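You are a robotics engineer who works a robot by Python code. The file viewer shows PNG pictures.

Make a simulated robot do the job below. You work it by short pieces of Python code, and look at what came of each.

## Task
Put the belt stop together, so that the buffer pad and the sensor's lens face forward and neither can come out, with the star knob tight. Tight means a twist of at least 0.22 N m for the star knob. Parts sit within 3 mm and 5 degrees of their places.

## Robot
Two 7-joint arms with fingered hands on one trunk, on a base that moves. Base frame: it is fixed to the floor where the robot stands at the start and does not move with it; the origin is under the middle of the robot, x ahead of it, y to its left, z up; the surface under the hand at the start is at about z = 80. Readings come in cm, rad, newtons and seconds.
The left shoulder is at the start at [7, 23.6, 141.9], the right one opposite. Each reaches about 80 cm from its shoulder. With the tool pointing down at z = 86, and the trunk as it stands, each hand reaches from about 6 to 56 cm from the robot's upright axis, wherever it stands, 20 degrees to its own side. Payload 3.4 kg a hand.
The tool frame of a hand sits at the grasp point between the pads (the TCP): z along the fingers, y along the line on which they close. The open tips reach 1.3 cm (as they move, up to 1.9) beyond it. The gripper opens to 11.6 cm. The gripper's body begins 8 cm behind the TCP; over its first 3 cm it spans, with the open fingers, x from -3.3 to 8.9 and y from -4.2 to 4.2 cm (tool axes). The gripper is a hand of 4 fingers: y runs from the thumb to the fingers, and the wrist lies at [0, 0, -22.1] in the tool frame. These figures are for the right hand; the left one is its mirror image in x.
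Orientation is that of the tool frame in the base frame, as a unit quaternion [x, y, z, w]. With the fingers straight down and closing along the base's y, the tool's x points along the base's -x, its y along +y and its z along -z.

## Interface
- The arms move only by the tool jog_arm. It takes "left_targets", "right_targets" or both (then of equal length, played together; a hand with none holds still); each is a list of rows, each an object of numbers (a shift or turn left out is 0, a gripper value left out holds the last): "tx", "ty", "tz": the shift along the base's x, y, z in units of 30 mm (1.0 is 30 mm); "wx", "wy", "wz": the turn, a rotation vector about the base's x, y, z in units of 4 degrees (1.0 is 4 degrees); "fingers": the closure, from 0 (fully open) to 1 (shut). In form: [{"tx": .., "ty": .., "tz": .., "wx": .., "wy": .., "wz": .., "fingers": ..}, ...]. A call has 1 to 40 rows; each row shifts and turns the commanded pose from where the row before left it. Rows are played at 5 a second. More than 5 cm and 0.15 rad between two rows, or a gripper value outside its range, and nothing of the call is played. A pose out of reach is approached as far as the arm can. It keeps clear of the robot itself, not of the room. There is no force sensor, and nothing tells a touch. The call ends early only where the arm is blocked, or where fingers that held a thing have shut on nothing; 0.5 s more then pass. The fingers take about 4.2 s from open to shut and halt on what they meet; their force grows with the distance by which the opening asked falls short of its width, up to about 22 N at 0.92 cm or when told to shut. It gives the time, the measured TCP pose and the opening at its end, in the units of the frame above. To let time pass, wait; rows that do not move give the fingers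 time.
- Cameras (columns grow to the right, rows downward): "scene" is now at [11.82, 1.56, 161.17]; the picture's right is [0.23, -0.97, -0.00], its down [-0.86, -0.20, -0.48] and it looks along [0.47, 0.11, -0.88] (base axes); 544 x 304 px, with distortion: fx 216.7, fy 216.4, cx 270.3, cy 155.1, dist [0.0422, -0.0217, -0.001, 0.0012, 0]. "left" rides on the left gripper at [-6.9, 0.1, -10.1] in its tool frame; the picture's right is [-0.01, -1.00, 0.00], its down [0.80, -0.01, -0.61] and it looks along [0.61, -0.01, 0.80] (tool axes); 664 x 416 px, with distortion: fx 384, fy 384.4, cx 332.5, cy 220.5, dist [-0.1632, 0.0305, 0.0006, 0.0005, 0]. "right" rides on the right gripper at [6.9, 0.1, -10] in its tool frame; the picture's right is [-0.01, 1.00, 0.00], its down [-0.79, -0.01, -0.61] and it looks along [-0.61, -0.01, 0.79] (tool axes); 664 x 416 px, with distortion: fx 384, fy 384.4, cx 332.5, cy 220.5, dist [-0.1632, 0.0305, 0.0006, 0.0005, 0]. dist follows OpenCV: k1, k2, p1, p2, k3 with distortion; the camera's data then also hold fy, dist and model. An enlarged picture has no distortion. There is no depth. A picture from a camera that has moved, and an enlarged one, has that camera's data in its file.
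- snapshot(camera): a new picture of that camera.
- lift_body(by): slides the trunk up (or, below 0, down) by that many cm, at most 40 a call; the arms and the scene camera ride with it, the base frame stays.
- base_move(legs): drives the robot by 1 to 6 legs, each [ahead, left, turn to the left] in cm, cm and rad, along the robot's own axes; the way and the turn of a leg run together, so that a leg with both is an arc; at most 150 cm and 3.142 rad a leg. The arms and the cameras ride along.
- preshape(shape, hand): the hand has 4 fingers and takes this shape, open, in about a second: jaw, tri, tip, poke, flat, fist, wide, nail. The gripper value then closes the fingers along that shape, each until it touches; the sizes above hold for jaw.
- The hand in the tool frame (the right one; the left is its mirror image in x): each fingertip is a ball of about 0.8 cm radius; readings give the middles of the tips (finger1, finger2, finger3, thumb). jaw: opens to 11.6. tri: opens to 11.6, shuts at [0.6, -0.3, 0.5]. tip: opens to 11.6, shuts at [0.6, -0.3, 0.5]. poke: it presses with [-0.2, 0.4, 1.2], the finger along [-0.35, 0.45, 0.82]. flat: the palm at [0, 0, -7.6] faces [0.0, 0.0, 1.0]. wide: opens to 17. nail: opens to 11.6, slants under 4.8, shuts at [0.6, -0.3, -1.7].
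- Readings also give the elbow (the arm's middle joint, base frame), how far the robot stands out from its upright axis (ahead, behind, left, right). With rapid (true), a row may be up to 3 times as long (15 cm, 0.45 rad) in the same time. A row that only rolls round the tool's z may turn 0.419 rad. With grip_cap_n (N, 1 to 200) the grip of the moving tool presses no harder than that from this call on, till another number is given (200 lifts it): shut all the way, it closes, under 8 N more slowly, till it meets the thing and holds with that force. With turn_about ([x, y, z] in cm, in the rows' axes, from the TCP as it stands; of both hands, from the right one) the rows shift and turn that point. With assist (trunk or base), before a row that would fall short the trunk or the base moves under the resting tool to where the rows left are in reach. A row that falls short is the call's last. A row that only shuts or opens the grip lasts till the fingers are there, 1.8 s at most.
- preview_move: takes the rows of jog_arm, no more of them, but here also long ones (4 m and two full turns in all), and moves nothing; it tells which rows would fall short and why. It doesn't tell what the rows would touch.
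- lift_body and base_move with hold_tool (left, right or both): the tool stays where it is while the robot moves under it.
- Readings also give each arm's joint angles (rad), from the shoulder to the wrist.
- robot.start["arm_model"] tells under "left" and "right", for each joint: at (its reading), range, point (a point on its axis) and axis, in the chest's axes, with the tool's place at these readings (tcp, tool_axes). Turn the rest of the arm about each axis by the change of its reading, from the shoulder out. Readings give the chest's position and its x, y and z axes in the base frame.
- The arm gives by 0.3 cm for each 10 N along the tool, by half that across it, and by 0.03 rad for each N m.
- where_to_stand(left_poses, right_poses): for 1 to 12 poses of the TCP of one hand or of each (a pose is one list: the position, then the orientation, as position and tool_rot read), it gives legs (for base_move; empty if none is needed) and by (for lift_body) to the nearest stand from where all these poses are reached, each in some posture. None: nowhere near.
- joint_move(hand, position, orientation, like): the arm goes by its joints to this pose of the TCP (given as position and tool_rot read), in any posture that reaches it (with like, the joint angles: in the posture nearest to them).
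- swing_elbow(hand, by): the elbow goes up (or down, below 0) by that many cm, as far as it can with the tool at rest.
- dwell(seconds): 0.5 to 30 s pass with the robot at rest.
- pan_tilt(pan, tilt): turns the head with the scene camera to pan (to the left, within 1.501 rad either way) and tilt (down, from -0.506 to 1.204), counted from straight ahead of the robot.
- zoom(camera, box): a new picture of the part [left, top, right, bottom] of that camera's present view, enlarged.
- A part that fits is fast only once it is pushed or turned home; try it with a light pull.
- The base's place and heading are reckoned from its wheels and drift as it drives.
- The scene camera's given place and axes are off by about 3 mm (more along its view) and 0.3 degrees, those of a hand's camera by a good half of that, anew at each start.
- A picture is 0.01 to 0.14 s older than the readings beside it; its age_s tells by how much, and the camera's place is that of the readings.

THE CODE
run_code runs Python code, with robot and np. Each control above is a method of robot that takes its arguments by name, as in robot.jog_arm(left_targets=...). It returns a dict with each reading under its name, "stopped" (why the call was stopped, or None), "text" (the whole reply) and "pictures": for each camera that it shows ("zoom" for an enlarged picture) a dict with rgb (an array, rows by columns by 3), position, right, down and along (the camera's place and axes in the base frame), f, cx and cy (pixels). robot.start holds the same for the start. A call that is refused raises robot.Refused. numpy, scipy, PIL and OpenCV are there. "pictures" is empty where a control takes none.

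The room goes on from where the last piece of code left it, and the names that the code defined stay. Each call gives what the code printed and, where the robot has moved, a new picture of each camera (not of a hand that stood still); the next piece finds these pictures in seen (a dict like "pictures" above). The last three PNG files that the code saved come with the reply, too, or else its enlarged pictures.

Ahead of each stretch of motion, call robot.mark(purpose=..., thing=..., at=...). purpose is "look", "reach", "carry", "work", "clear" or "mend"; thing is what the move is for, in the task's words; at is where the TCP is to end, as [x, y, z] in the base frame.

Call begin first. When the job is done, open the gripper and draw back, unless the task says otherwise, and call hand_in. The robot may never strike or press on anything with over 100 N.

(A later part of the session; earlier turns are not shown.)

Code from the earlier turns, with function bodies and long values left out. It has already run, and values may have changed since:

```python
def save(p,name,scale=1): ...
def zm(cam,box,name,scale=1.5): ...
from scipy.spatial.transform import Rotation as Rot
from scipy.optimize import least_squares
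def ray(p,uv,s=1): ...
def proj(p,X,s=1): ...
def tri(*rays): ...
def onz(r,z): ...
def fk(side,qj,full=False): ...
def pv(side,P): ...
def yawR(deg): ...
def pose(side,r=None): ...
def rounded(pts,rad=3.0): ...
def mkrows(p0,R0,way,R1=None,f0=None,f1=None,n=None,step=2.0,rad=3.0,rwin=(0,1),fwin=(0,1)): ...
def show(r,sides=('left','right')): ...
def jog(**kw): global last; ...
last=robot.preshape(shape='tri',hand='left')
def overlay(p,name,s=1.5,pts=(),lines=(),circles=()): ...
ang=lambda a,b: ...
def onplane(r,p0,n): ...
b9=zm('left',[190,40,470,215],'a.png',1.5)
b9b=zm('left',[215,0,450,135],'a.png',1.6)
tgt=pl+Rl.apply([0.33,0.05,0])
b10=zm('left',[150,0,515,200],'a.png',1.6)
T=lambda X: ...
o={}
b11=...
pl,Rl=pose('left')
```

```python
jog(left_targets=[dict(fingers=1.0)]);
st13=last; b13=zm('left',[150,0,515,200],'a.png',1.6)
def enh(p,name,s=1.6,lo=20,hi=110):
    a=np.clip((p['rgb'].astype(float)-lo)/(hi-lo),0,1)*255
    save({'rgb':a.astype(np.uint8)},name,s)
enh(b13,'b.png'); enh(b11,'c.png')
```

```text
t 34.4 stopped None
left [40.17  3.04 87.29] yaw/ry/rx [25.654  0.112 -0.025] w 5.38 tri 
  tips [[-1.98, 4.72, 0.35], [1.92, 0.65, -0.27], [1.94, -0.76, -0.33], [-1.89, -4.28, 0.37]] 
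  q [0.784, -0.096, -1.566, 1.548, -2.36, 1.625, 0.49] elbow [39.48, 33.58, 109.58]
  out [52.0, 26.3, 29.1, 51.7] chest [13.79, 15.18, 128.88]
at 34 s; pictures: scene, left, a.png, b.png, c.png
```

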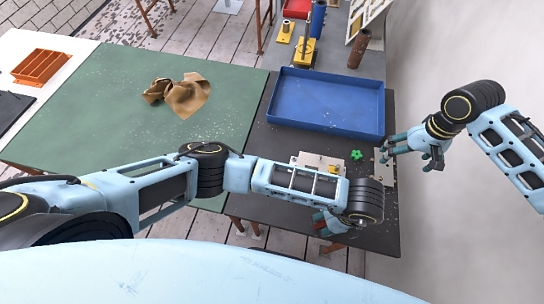

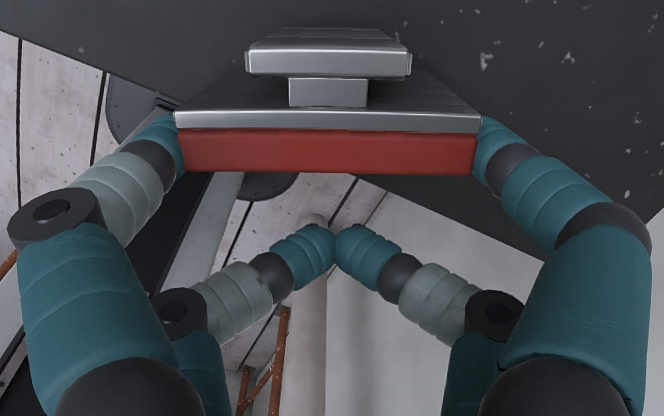

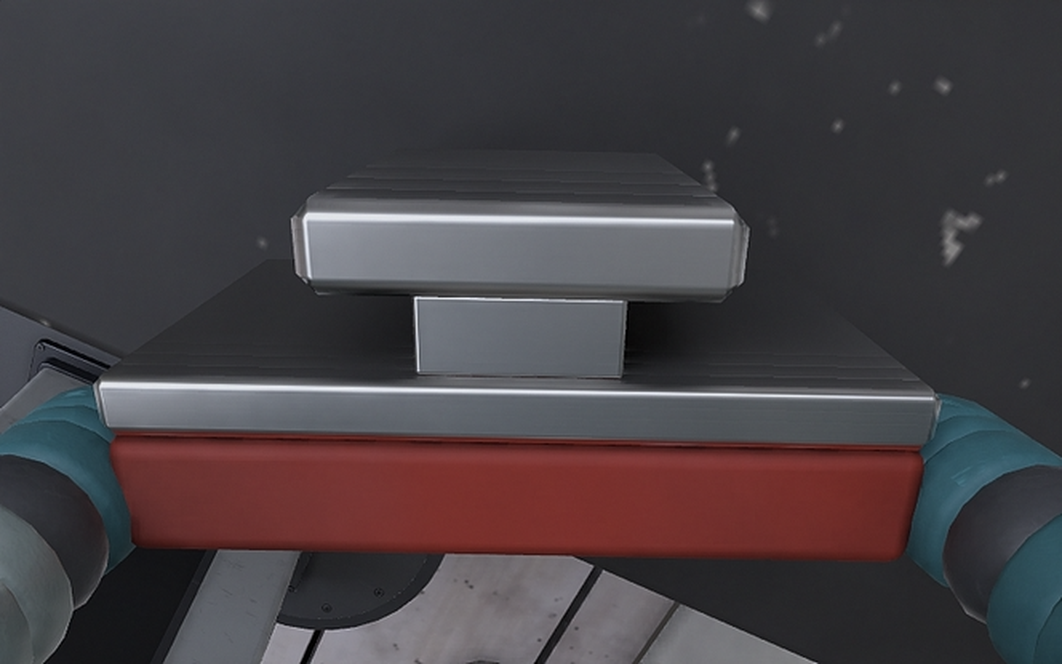

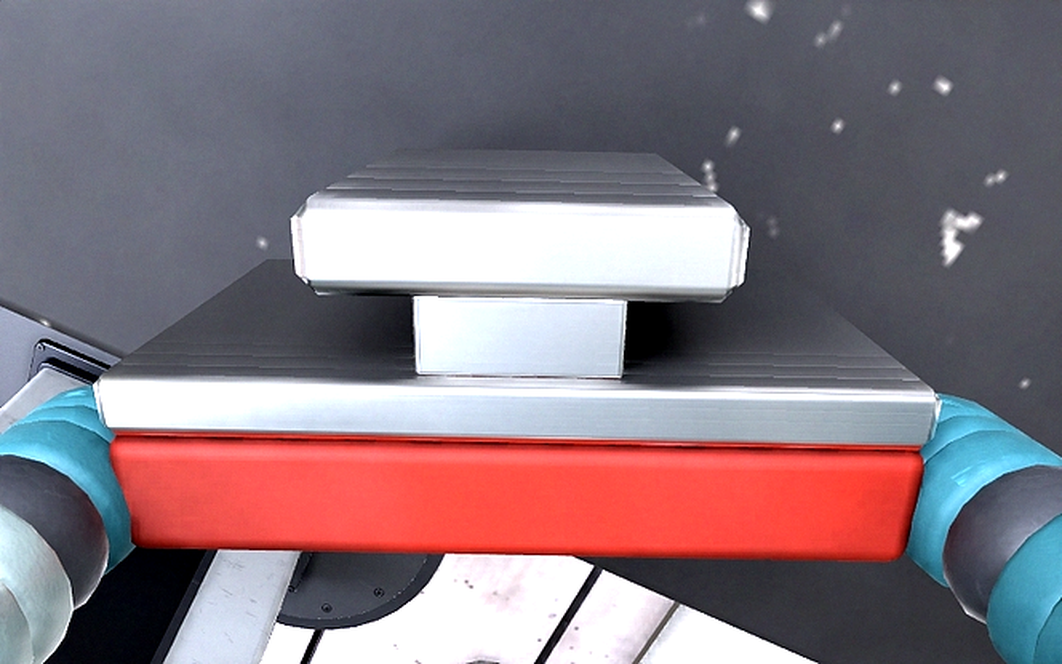

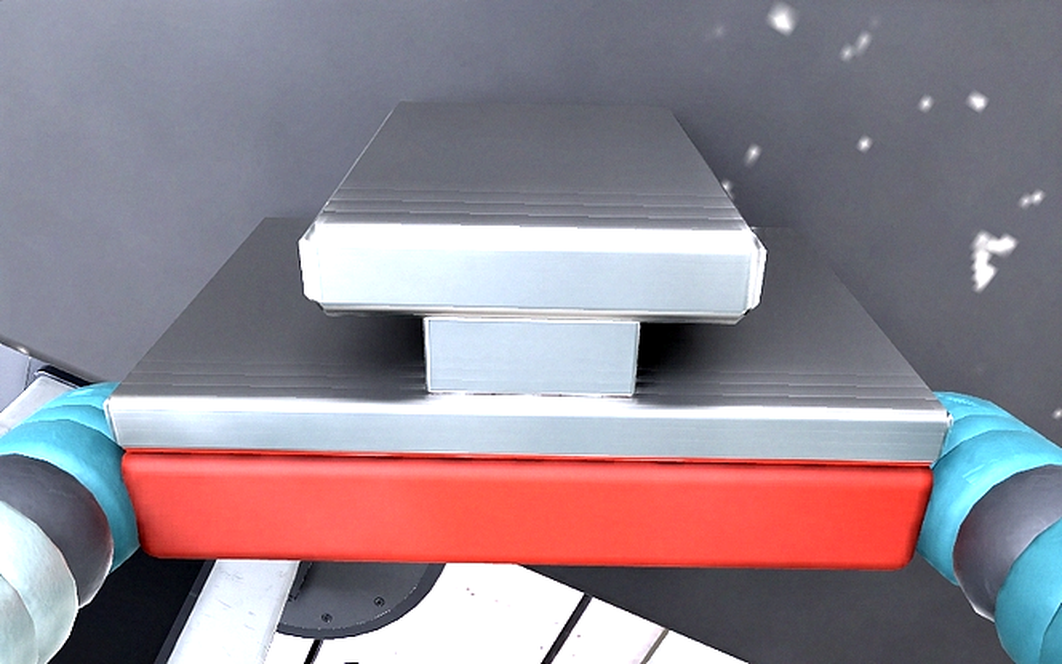

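```python
F11=dict(nbl=((424,318),86.6),nbr=((641,322),86.6),nfl=((428,392),86.6),nfr=((636,395),86.6),
 Tl=((299,241),86.45),Tr=((767,248),86.45),Tlf=((304,295),86.45),Trf=((760,301),86.45),
 pl=((105,402),86.52),pr=((951,414),86.52),padl=((143,554),86.5),padr=((911,566),86.5),
 Tbl=((398,101),80.12),Tbr=((671,105),80.12),pbl=((265,218),80.1),pbr=((797,226),80.1))
W={k:onz(ray(b11,uv,1.6),h) for k,(uv,h) in F11.items()}
ey=W['pl']-W['pr']; ey[2]=0; ey/=np.linalg.norm(ey); ex=np.cross(ey,[0,0,1]); RB0=Rot.from_matrix(np.c_[ex,ey,[0,0,1]])
oB=(W['nfl']+W['nfr'])/2; oB[2]=80
MB={k:RB0.inv().apply(v-oB) for k,v in W.items()}
for k,v in MB.items(): print(k,v)
def pnp(M,obs,p,s,R0,t0):
    ks=list(obs)
    def res(x): 
        R=Rot.from_rotvec(x[:3])*R0
        return (proj(p,R.apply([M[k] for k in ks])+x[3:],s)-np.array([obs[k] for k in ks])).ravel()
    o=least_squares(res,np.r_[0,0,0,t0],loss='soft_l1',f_scale=1.5)
    R=Rot.from_rotvec(o.x[:3])*R0
    print('rms',np.sqrt(np.mean(o.fun**2)).round(2),'t',o.x[3:],'ZYX',R.as_euler('ZYX',degrees=True)); return R,o.x[3:]
O13=dict(nbl=(413,296),nbr=(628,299),nfl=(416,374),nfr=(624,377),Tl=(291,218),Tr=(750,227),Tlf=(295,276),Trf=(743,283),pl=(93,384),pr=(941,399),padl=(130,543),padr=(904,556),Tbl=(388,150),Tbr=(657,154),pbl=(266,259))
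RB,tB=pnp(MB,O13,b13,1.6,RB0,oB+[0,0,1.2])
pl,Rl=pose('left')
print('pinch in buffer',RB.inv().apply(pl+Rl.apply([-1.93,0.2,0.36])-tB))
```

```text
nbl [0.7 1.  6.6]
nbr [ 0.693 -0.99   6.6  ]
nfl [0.    0.998 6.6  ]
nfr [-0.    -0.998  6.6  ]
Tl [1.313 2.095 6.45 ]
Tr [ 1.315 -2.08   6.45 ]
Tlf [0.845 2.107 6.45 ]
Trf [ 0.853 -2.088  6.45 ]
pl [-0.178  4.153  6.52 ]
pr [-0.178 -4.105  6.52 ]
padl [-1.887  4.164  6.5  ]
padr [-1.912 -4.138  6.5  ]
Tbl [1.587 1.874 0.12 ]
Tbr [ 1.593 -1.881  0.12 ]
pbl [0.054 3.926 0.1  ]
pbr [ 0.059 -3.889  0.1  ]
rms 2.01 t [42.435  4.227 81.028] ZYX [25.06   6.968 -0.002]
pinch in buffer [-1.339  0.104  5.778]
at 34 s; pictures: none, as the robot has not moved
```

```python
W={k:onz(ray(b11,uv,1.6),h+(0.25 if h>83 else 0)) for k,(uv,h) in F11.items()}
oB=(W['nfl']+W['nfr'])/2; oB[2]=80
MB={k:RB0.inv().apply(v-oB) for k,v in W.items()}
for k,v in MB.items(): print(k,v)
RB,tB=pnp(MB,O13,b13,1.6,RB0,oB+[0,0,1.2])
def tool_for(side,Robj,tobj,Rdes,tdes):
    p,R=pose(side); D=Rdes*Robj.inv()
    return np.array(tdes)+D.apply(p-tobj), D*R
pt,Rt=tool_for('left',RB,tB,Rot.from_euler('z',-0.3,degrees=True),[54.62,10.72,89.0]); print(pt)
rows=mkrows(pl,Rl,[[pl[0]+2,pl[1]+1,pt[2]+1.2],pt+[0,0,1.2],pt],Rt,step=1.5,rad=4,rwin=(0.1,0.8))
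print(len(rows),robot.preview_move(left_targets=rows)['text'])
jog(left_targets=rows);
st14=last; b14=zm('left',[150,0,515,200],'a.png',1.6); b14z=zm('left',[255,0,405,80],'b.png',1.6)
s14=zm('scene',[290,145,354,195],'c.png',2)
```

```text
nbl [0.681 0.974 6.85 ]
nbr [ 0.674 -0.964  6.85 ]
nfl [0.    0.971 6.85 ]
nfr [-0.    -0.971  6.85 ]
Tl [1.277 2.039 6.7  ]
Tr [ 1.279 -2.026  6.7  ]
Tlf [0.821 2.052 6.7  ]
Trf [ 0.829 -2.033  6.7  ]
pl [-0.174  4.043  6.77 ]
pr [-0.174 -3.996  6.77 ]
padl [-1.838  4.054  6.75 ]
padr [-1.862 -4.029  6.75 ]
Tbl [1.489 1.873 0.12 ]
Tbr [ 1.495 -1.882  0.12 ]
pbl [-0.043  3.925  0.1  ]
pbr [-0.039 -3.89   0.1  ]
rms 1.95 t [42.525  4.27  81.03 ] ZYX [25.067  6.679  0.023]
[51.255 10.624 94.909]
17 every row is in reach
left fingertips at the last pose, as now bent (base frame): [[53.2, 15.3, 94.7], [49.4, 11.3, 94.9], [49.4, 9.9, 94.9], [53.3, 6.4, 94.7]]
t 38.4 stopped None
left [51.3  10.48 94.83] yaw/ry/rx [-0.007 -6.767 -0.115] w 5.34 tri 
  tips [[-1.98, 4.72, 0.35], [1.88, 0.7, -0.21], [1.91, -0.68, -0.18], [-1.89, -4.28, 0.37]] 
  q [1.087, 0.169, -1.496, 1.74, -2.164, 1.628, -0.044] elbow [44.75, 41.27, 116.25]
  out [52.0, 26.3, 30.6, 51.7] chest [13.69, 15.15, 128.72]
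at 38 s; pictures: scene, left, a.png, b.png, c.png
```

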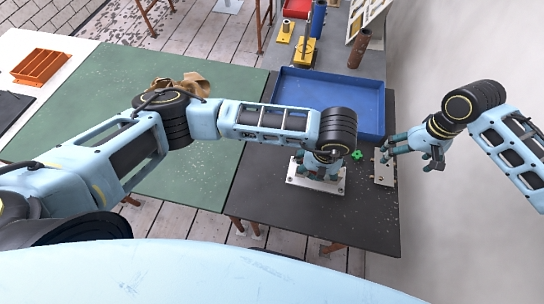

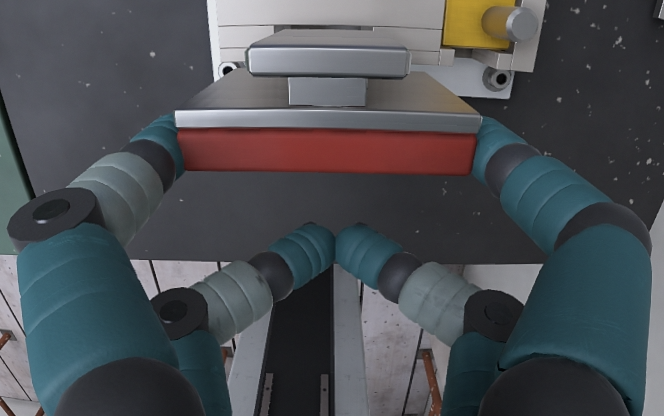

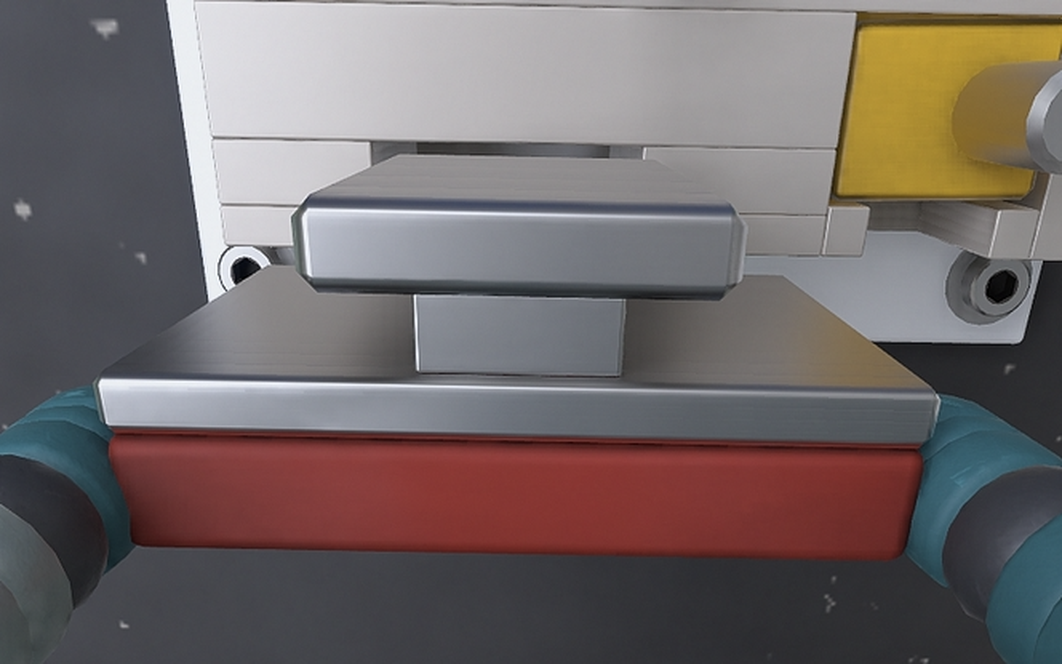

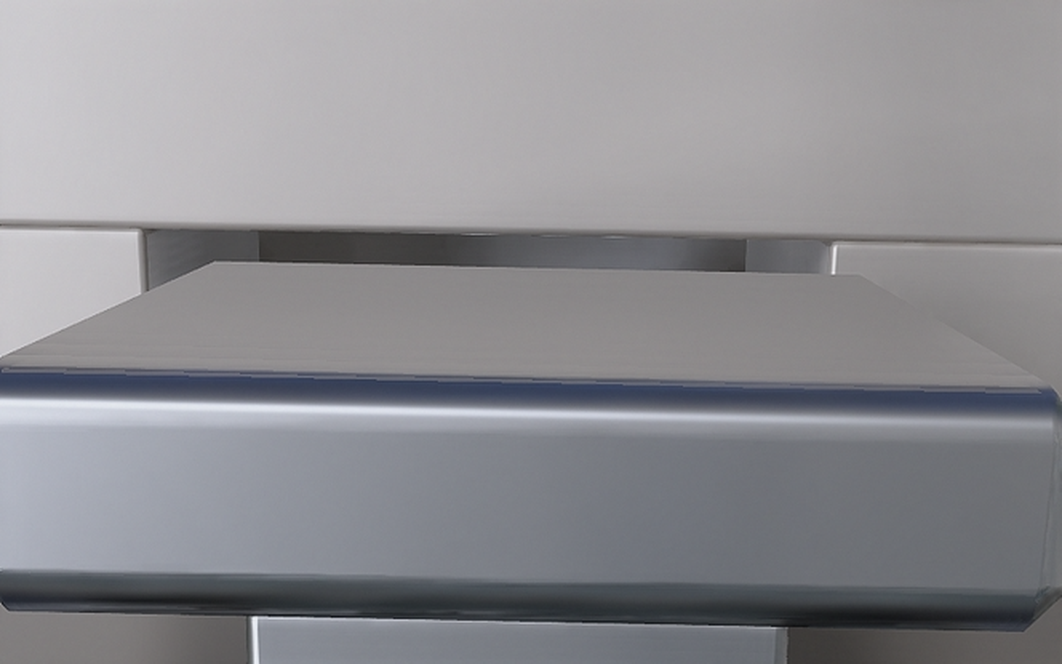

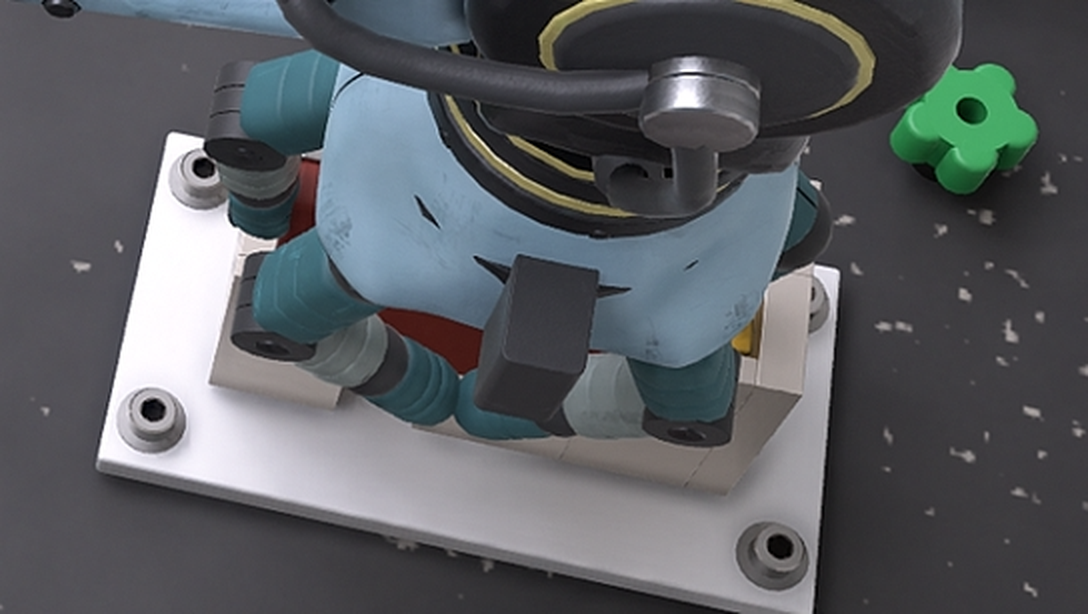

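```python
O14=dict(nbl=(413,294),nbr=(628,297),nfl=(416,372),nfr=(624,375),Tl=(291,216),Tr=(749,224),Tlf=(295,274),Trf=(743,281),pl=(93,383),pr=(940,398),padl=(130,542),padr=(904,556),Tbl=(388,154),Tbr=(655,159),pbl=(267,265),pbr=(783,276))
RB,tB=pnp(MB,O14,b14,1.6,Rot.identity(),[54.6,10.7,89])
SL=onz(ray(b14z,(144,229),1.6),88.0); SR=onz(ray(b14z,(831,241),1.6),88.0)
TL=onz(ray(b14z,(216,262),1.6),tB[2]+0.12); TR=onz(ray(b14z,(859,275),1.6),tB[2]+0.12)
print('slot',SL,SR,(SL+SR)/2,ang(SL,SR),np.linalg.norm(SL-SR))
print('T',TL,TR,(TL+TR)/2,ang(TL,TR),np.linalg.norm(TL-TR))
print('housing lines',ang(onz(ray(b14,(212,138),1.6),88),onz(ray(b14,(836,149),1.6),88)))
print('lip back',onz(ray(b14,(220,204),1.6),88),onz(ray(b14,(828,216),1.6),88),'front',onz(ray(b14,(225,246),1.6),88),onz(ray(b14,(823,256),1.6),88))
print('plate bottom',onz(ray(b14,(267,265),1.6),tB[2]+0.1),onz(ray(b14,(783,276),1.6),tB[2]+0.1), b14['position'])
```

```text
rms 2.05 t [54.535 10.542 89.039] ZYX [-0.319  0.599 -0.225]
slot [56.141 12.902 88.   ] [56.12   8.733 88.   ] [56.131 10.817 88.   ] -0.2807170271668866 4.169032136377562
T [56.033 12.346 89.159] [56.005  8.679 89.159] [56.019 10.512 89.159] -0.42791184634302226 3.6663451601194725
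housing lines -0.28850497966159594
lip back [55.246 15.348 88.   ] [55.173  5.742 88.   ] front [54.634 15.358 88.   ] [54.583  5.728 88.   ]
plate bottom [54.524 14.446 89.139] [54.448  6.605 89.139] [ 56.95  10.51 105.49]
at 38 s; pictures: none, as the robot has not moved
```

```python
pl,Rl=pose('left')
pt,Rt=tool_for('left',RB,tB,Rot.from_euler('ZYX',[-0.2,-0.1,0],degrees=True),tB+[0.05,0.3,-0.65])
jog(left_targets=mkrows(pl,Rl,[pt],Rt,n=3));
st15=last; b15=zm('left',[150,0,515,200],'a.png',1.6); b15z=zm('left',[255,0,405,80],'b.png',1.6)
```

```text
t 39.4 stopped None
left [51.19 10.97 94.17] yaw/ry/rx [ 0.007 -6.995  0.115] w 5.34 tri 
  tips [[-1.98, 4.72, 0.35], [1.88, 0.7, -0.21], [1.91, -0.68, -0.18], [-1.89, -4.28, 0.37]] 
  q [1.08, 0.187, -1.508, 1.751, -2.176, 1.616, -0.042] elbow [44.43, 41.28, 115.85]
  out [52.0, 26.3, 30.7, 51.7] chest [13.69, 15.15, 128.72]
at 39 s; pictures: scene, left, a.png, b.png
```

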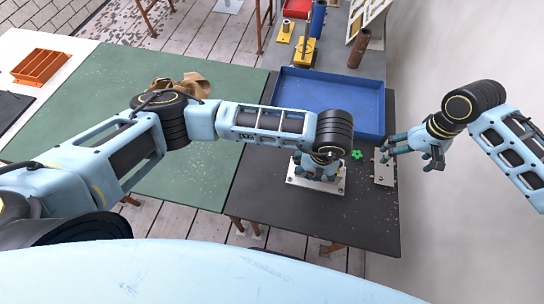

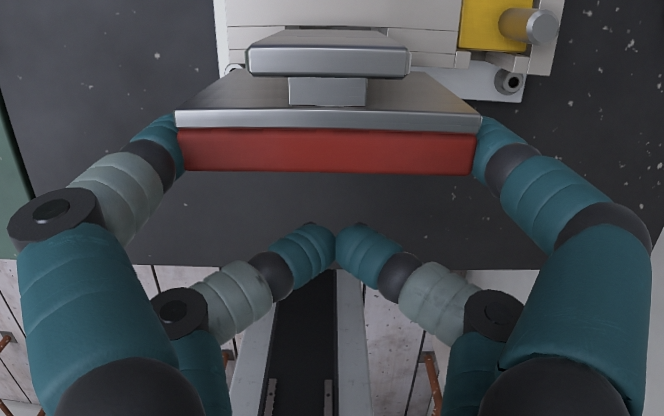

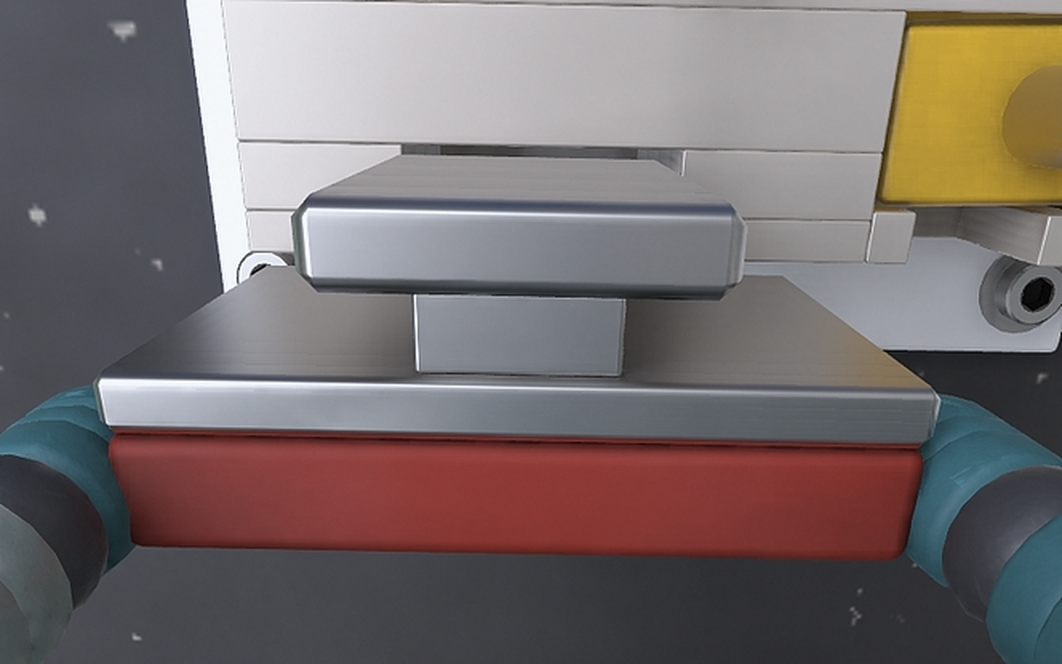

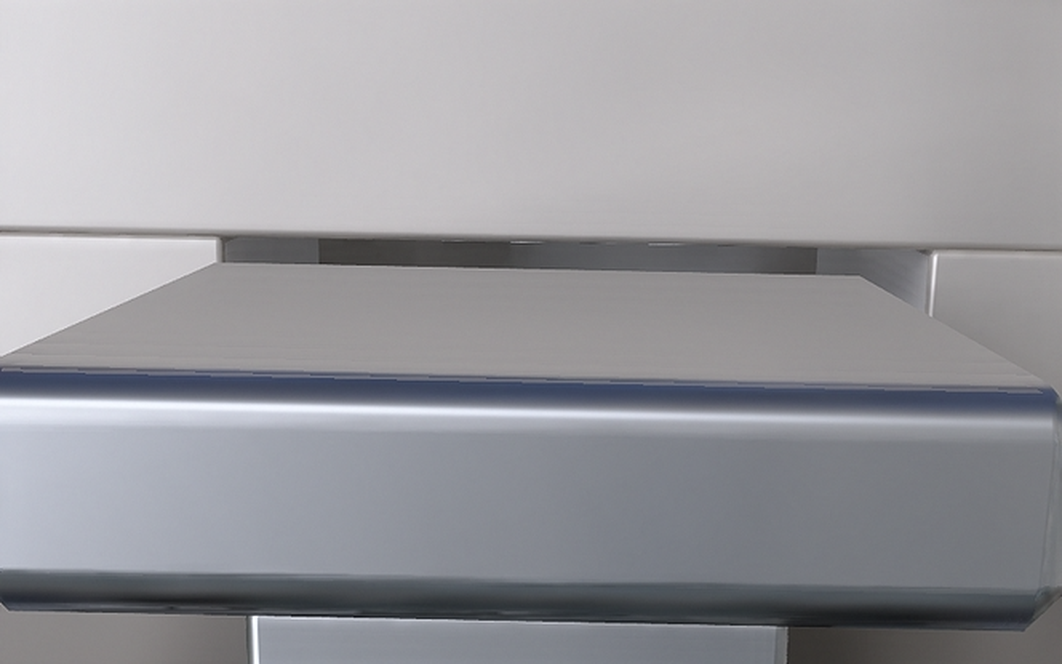

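```python
SL=onz(ray(b15z,(221,237),1.6),88.0); SR=onz(ray(b15z,(931,251),1.6),88.0)
TL=onz(ray(b15z,(217,263),1.6),88.5); TR=onz(ray(b15z,(859,276),1.6),88.5)
d=(SL+SR)/2-(TL+TR)/2; print(d,ang(SL,SR),ang(TL,TR))
def nudge(side,d,rv=(0,0,0),n=2,**kw):
    d=np.array(d,float)/3/n; a=np.array(rv,float)/4/n
    return jog(**{side+'_targets':[dict(tx=d[0],ty=d[1],tz=d[2],wx=a[0],wy=a[1],wz=a[2])]*n},**kw)
nudge('left',[0.04,-0.17,-0.15])
st16=last; b16z=zm('left',[255,0,405,80],'b.png',1.6)
```

```text
[ 0.11  -0.221 -0.5  ] -0.3932593045660866 -0.4251025280713634
t 40.2 stopped None
left [51.32 10.8  94.03] yaw/ry/rx [ 0.122 -6.995  0.122] w 5.34 tri 
  tips [[-1.98, 4.72, 0.35], [1.88, 0.7, -0.21], [1.91, -0.68, -0.18], [-1.89, -4.28, 0.37]] 
  q [1.079, 0.176, -1.511, 1.738, -2.178, 1.613, -0.044] elbow [44.06, 41.16, 116.03]
  out [52.0, 26.3, 30.6, 51.7] chest [13.69, 15.16, 128.72]
at 40 s; pictures: scene, b.png
```

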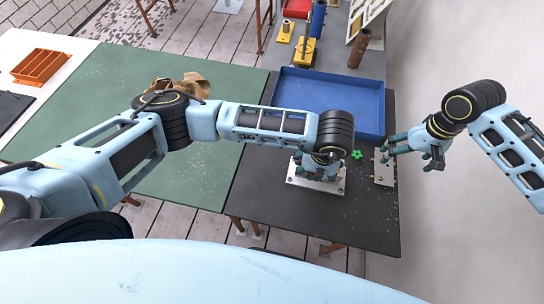

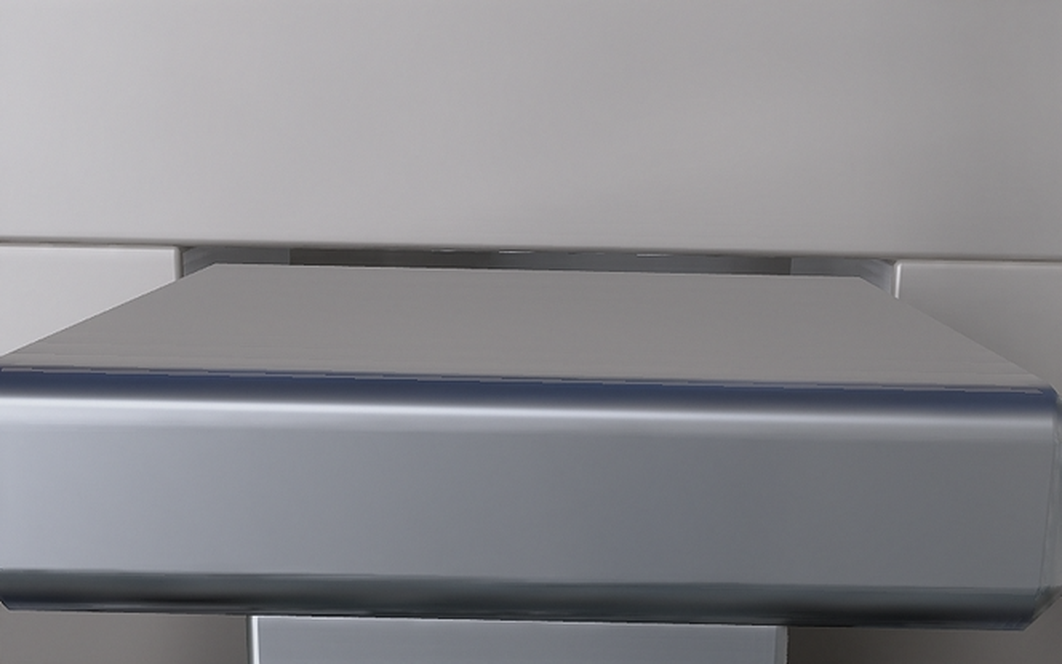

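```python
nudge('left',[0,0,-1.1],n=5)
st17=last; b17=zm('left',[150,0,515,200],'a.png',1.6); b17z=zm('left',[255,0,405,80],'b.png',1.6)
```

```text
t 41.5 stopped None
left [51.38 10.72 92.9 ] yaw/ry/rx [ 0.122 -6.995  0.122] w 5.34 tri 
  tips [[-1.98, 4.72, 0.35], [1.88, 0.7, -0.21], [1.91, -0.68, -0.18], [-1.89, -4.28, 0.37]] 
  q [1.066, 0.176, -1.527, 1.719, -2.194, 1.59, -0.051] elbow [44.59, 41.05, 115.41]
  out [52.0, 26.3, 30.7, 51.7] chest [13.69, 15.16, 128.72]
at 41 s; pictures: scene, left, a.png, b.png
```

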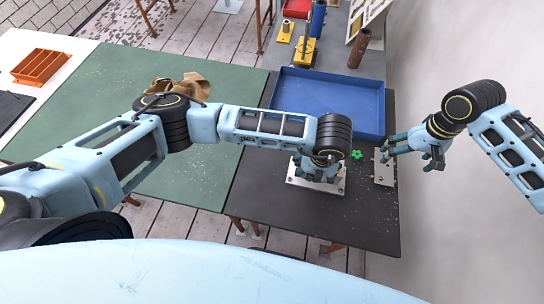

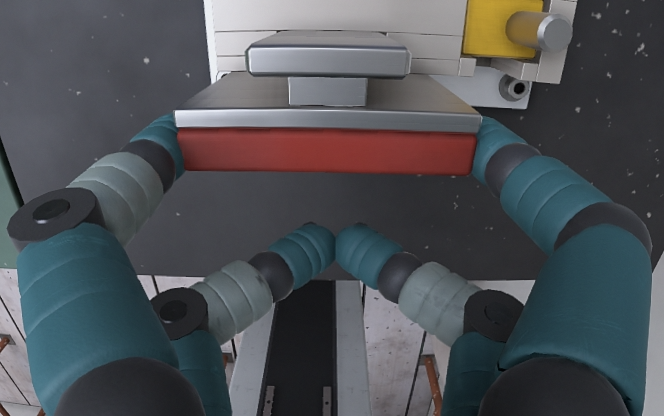

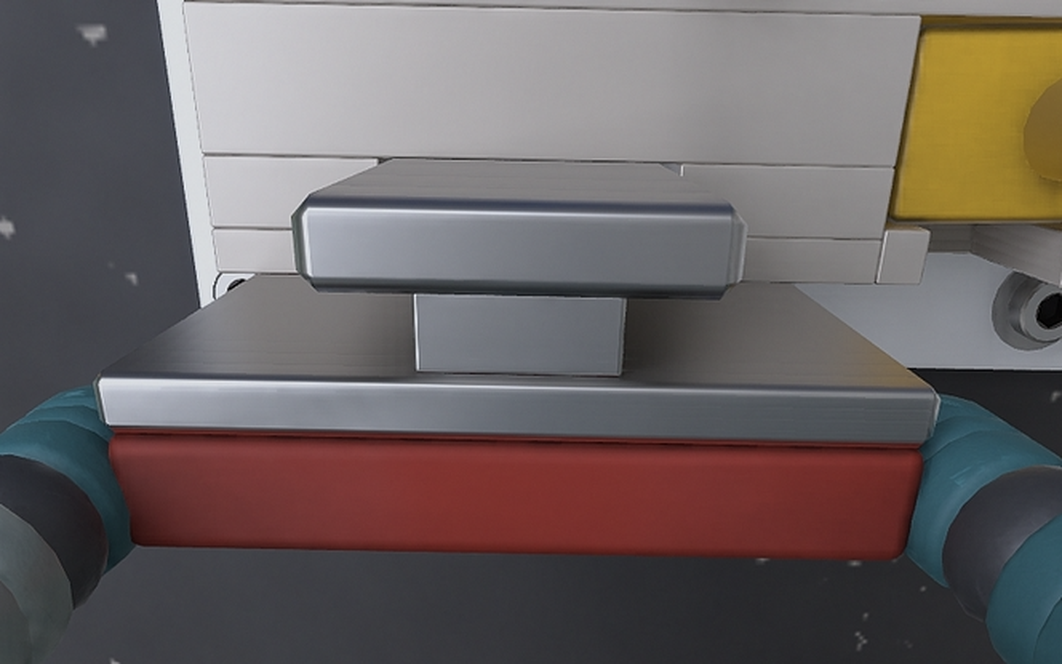

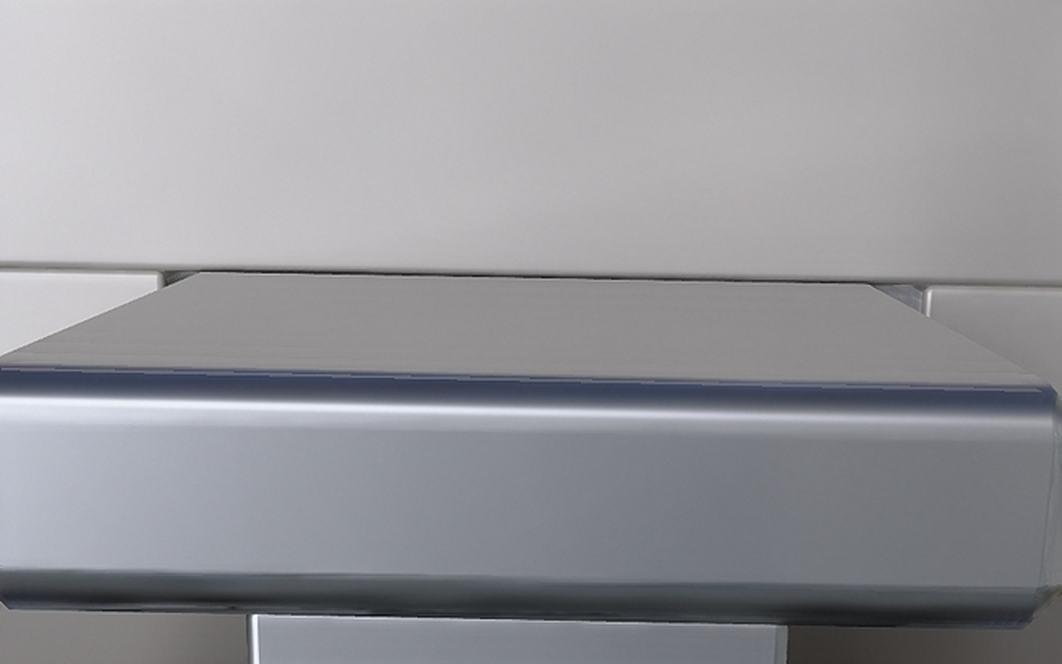

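```python
nudge('left',[-0.05,-0.03,-3.5],n=9)
st18=last; b18=zm('left',[150,0,515,200],'a.png',1.6)
```

```text
t 43.6 stopped None
left [51.23 10.64 89.46] yaw/ry/rx [ 0.122 -6.995  0.122] w 5.34 tri 
  tips [[-1.98, 4.72, 0.35], [1.88, 0.7, -0.21], [1.91, -0.68, -0.18], [-1.89, -4.28, 0.37]] 
  q [1.023, 0.166, -1.578, 1.656, -2.244, 1.513, -0.061] elbow [43.75, 40.54, 114.57]
  out [52.0, 26.3, 30.5, 51.7] chest [13.7, 15.16, 128.72]
at 44 s; pictures: scene, left, a.png
```

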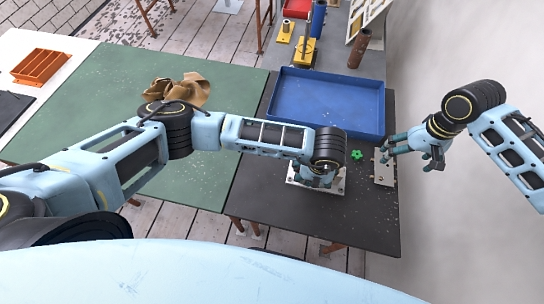

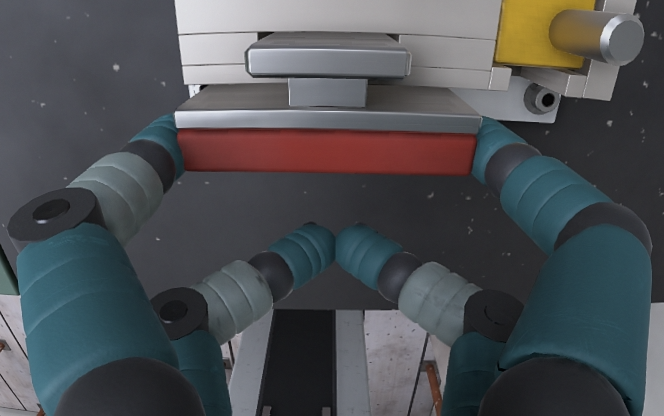

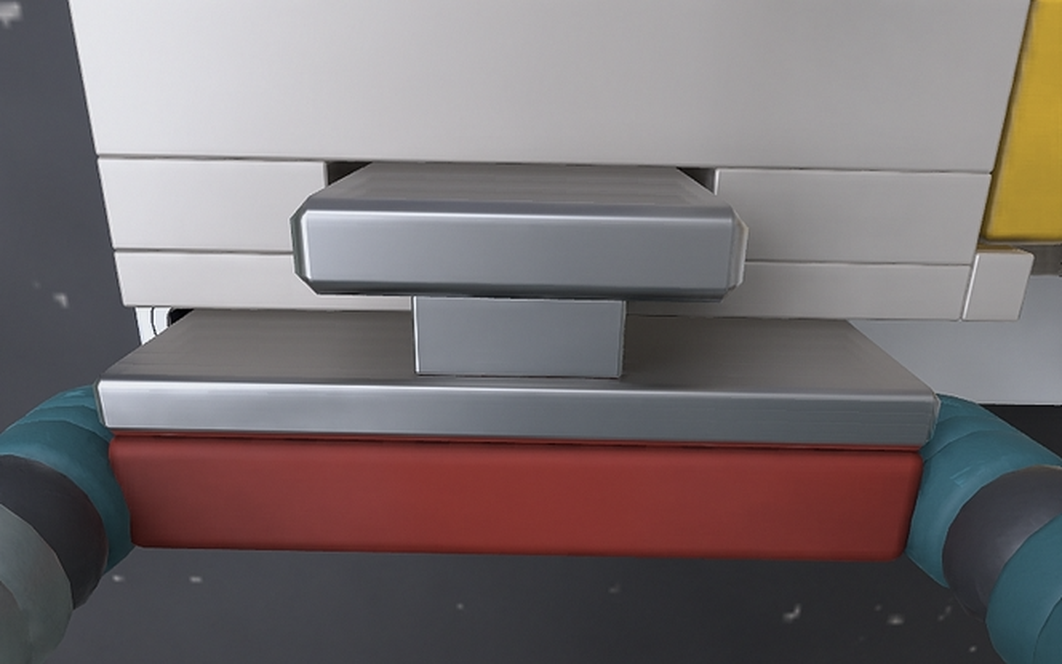

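```python
nudge('left',[0,0,-2.6],n=8)
st19=last; b19=zm('left',[150,0,515,200],'a.png',1.6)
```

```text
t 45.5 stopped None
left [51.19 10.72 86.92] yaw/ry/rx [ 0.122 -6.995  0.122] w 5.34 tri 
  tips [[-1.98, 4.72, 0.35], [1.88, 0.7, -0.21], [1.91, -0.68, -0.18], [-1.89, -4.28, 0.37]] 
  q [0.991, 0.154, -1.611, 1.599, -2.278, 1.459, -0.072] elbow [43.11, 40.52, 113.71]
  out [52.0, 26.3, 30.4, 51.7] chest [13.71, 15.17, 128.72]
at 45 s; pictures: scene, left, a.png
```

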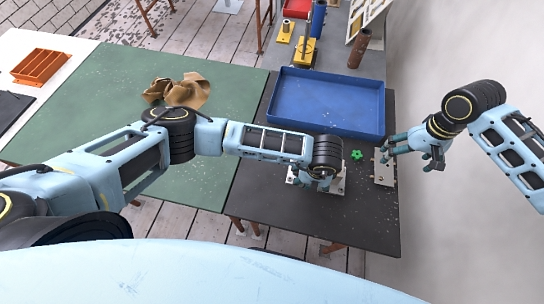

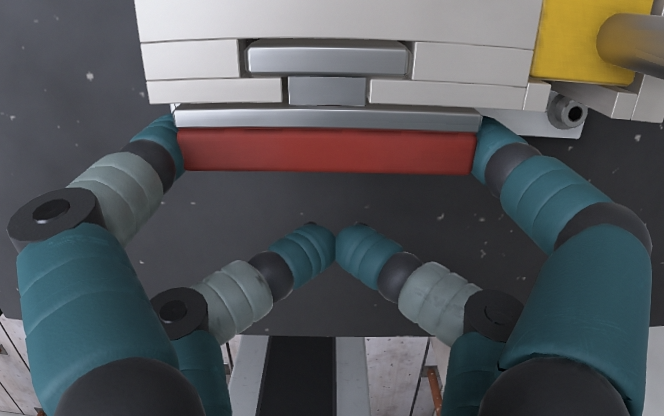

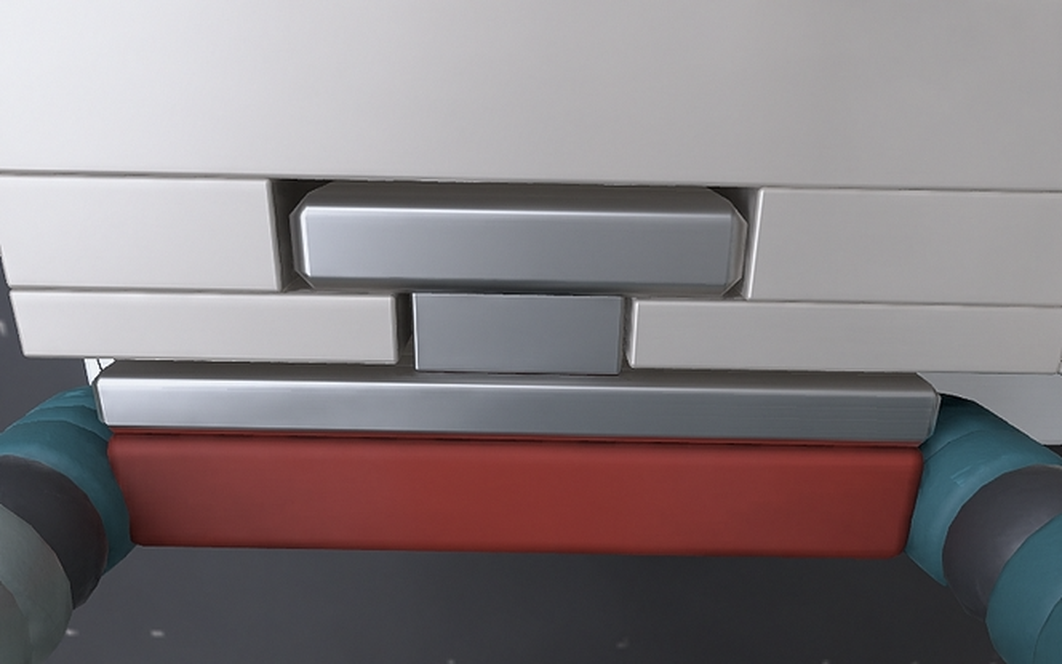

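```python
nudge('left',[0,0,-0.15],n=1)
robot.mark(purpose="clear",thing="buffer pad",at=[55,28,92])
jog(left_targets=[dict(fingers=0.15)]);
b20=zm('left',[150,0,515,200],'a.png',1.6)
cR=zm('right',[240,20,410,240],'b.png',1.6)
cS=zm('scene',[366,142,404,192],'c.png',2)
```

```text
t 45.9 stopped None
left [51.15 10.57 86.84] yaw/ry/rx [ 0.122 -6.995  0.122] w 5.34 tri 
  tips [[-1.98, 4.72, 0.35], [1.88, 0.7, -0.21], [1.91, -0.68, -0.18], [-1.89, -4.28, 0.37]] 
  q [0.99, 0.154, -1.613, 1.595, -2.279, 1.456, -0.072] elbow [43.01, 40.26, 113.84]
  out [52.0, 26.3, 30.4, 51.7] chest [13.7, 15.17, 128.73]
t 47.2 stopped None
left [51.25 10.7  86.73] yaw/ry/rx [ 0.122 -7.11   0.122] w 9.73 tri 
  tips [[-1.82, 6.04, 0.48], [1.92, 5.57, 0.54], [1.91, -5.61, 0.42], [-1.83, -5.77, 0.44]] 
  q [0.99, 0.152, -1.614, 1.595, -2.281, 1.454, -0.072] elbow [43.01, 40.26, 113.84]
  out [52.0, 26.3, 30.4, 51.7] chest [13.65, 15.16, 128.72]
at 47 s; pictures: scene, left, a.png, b.png, c.png
```

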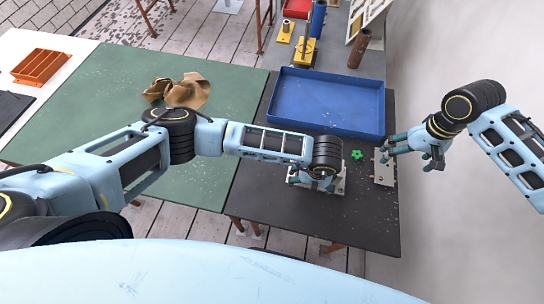

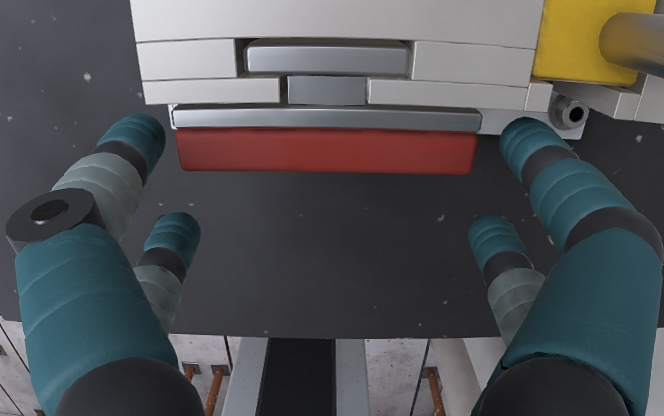

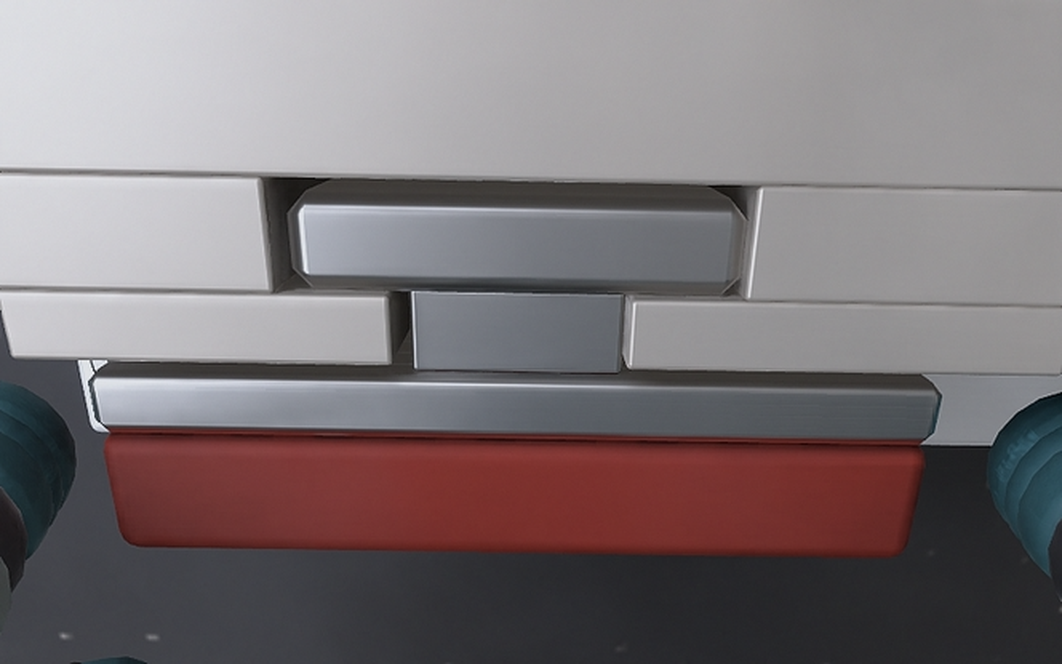

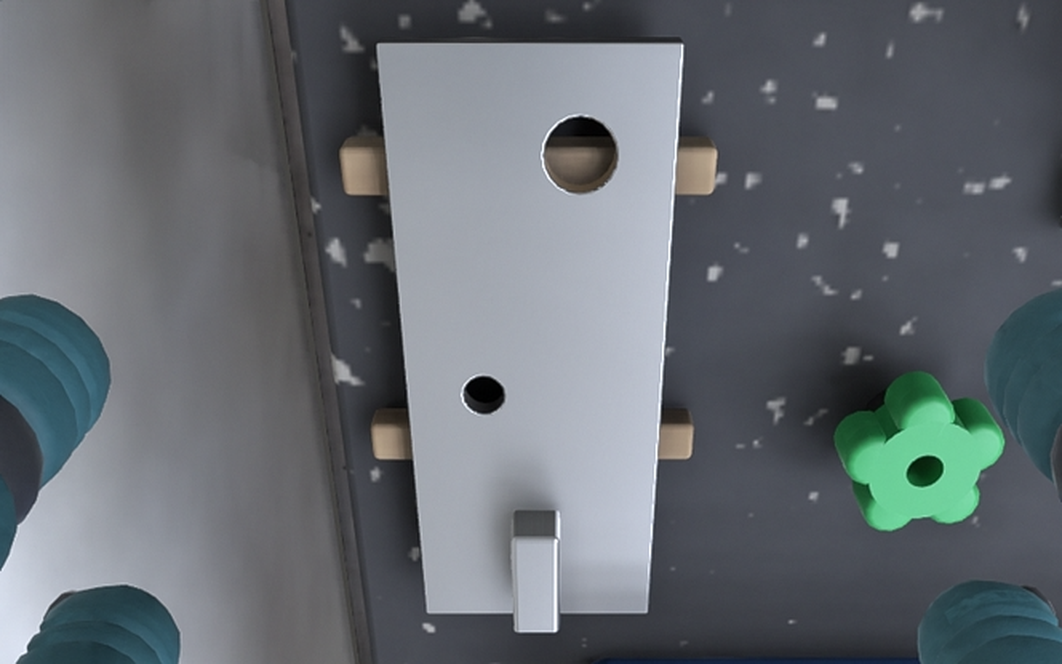

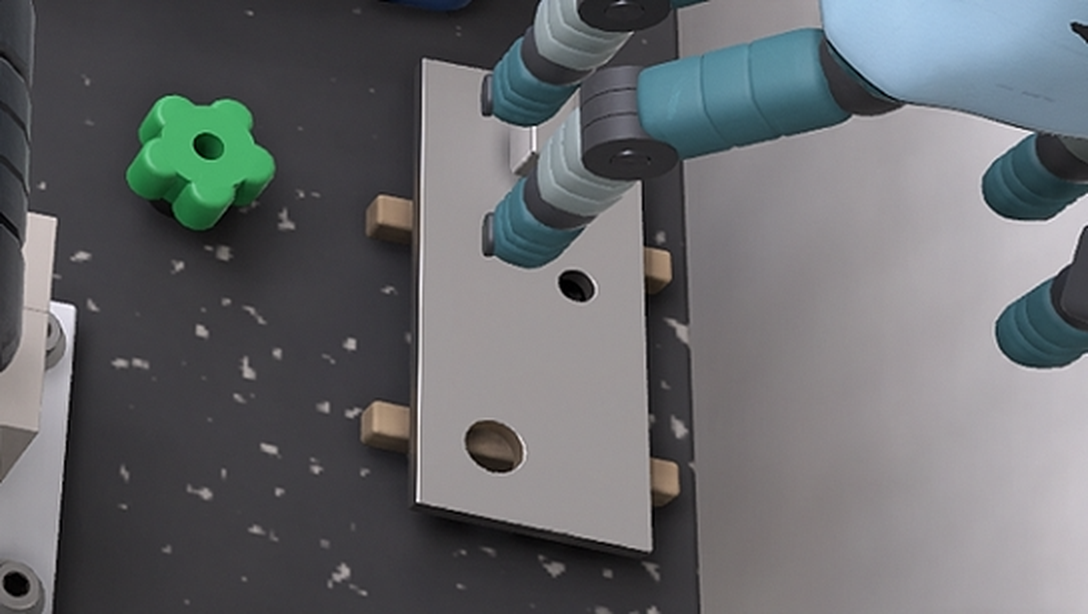

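```python
C={'near left':((418,502),(683,43)),'near right':((652,550),(377,43)),'far left':((423,59),(648,612)),'big':((495,446),(580,154)),'small':((577,286),(483,395)),'knob':((208,146),(925,470)),
'speck1':((223,253),(851,355)),'speck2':((349,344),(714,273)),'speck3':((202,331),(891,249)),'speck4':((200,492),(826,102)),'near left bottom':((411,505),(681,37))}
for k,(a,b) in C.items(): print(k,*tri(ray(cS,a,2),ray(cR,b,1.6)))
for h in (81.8,82.0):
    Q={k:onz(ray(cR,uv,1.6),h) for k,uv in dict(nl=(683,43),nr=(377,43),fl=(648,612),fr=(427,612),big=(580,154),bigl=(618,154),bigr=(542,154),small=(483,395),sl=(505,395),sr=(461,395)).items()}
    print(h,Q)
print('batten',[onz(ray(cR,uv,1.6),81.2) for uv in [(716,143),(714,194),(341,143),(344,194),(692,420),(692,458)]])
print('batten foot',onz(ray(cS,(362,441),2),80),'top',[onz(ray(cS,(373,427),2),h) for h in (81,81.2,81.5)])
kR=zm('right',[420,135,492,200],'a.png',1.6)
kS=zm('scene',[346,146,368,164],'b.png',2)
```

```text
near left [ 57.895 -10.017  81.666] [0.02 0.02]
near right [ 57.84  -15.922  81.808] [0.033 0.033]
far left [ 71.888 -10.069  81.591] [0.035 0.035]
big [ 59.948 -11.991  81.711] [0.041 0.041]
small [ 65.391 -14.246  81.612] [0.033 0.033]
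knob [66.872 -3.828 82.678] [0.035 0.035]
speck1 [65.182 -5.252 79.961] [0.032 0.032]
speck2 [63.098 -8.793 79.959] [0.031 0.031]
speck3 [62.528 -4.759 80.038] [0.03 0.03]
speck4 [59.851 -6.019 76.219] [0.35 0.35]
near left bottom [ 57.892 -10.     81.318] [0.07 0.07]
81.8 {'nl': array([ 57.853, -10.042,  81.8  ]), 'nr': array([ 57.817, -15.946,  81.8  ]), 'fl': array([ 71.684, -10.089,  81.8  ]), 'fr': array([ 71.646, -16.038,  81.8  ]), 'big': array([ 59.888, -12.013,  81.8  ]), 'bigl': array([ 59.893, -11.237,  81.8  ]), 'bigr': array([ 59.883, -12.789,  81.8  ]), 'small': array([ 65.263, -14.24 ,  81.8  ]), 'sl': array([ 65.266, -13.725,  81.8  ]), 'sr': array([ 65.259, -14.754,  81.8  ])}
82.0 {'nl': array([ 57.818, -10.063,  82.   ]), 'nr': array([ 57.782, -15.916,  82.   ]), 'fl': array([ 71.53, -10.11,  82.  ]), 'fr': array([ 71.493, -16.008,  82.   ]), 'big': array([ 59.835, -12.017,  82.   ]), 'bigl': array([ 59.84 , -11.248,  82.   ]), 'bigr': array([ 59.831, -12.787,  82.   ]), 'small': array([ 65.164, -14.225,  82.   ]), 'sl': array([ 65.167, -13.715,  82.   ]), 'sr': array([ 65.161, -14.735,  82.   ])}
batten [array([59.845, -9.17 , 81.2  ]), array([60.882, -9.127, 81.2  ]), array([ 59.797, -16.979,  81.2  ]), array([ 60.833, -17.043,  81.2  ]), array([66.257, -9.223, 81.2  ]), array([67.311, -9.15 , 81.2  ])]
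batten foot [60.21  -9.175 80.   ] top [array([60.179, -9.077, 81.   ]), array([60.075, -9.   , 81.2  ]), array([59.918, -8.885, 81.5  ])]
at 47 s; pictures: a.png, b.png
```

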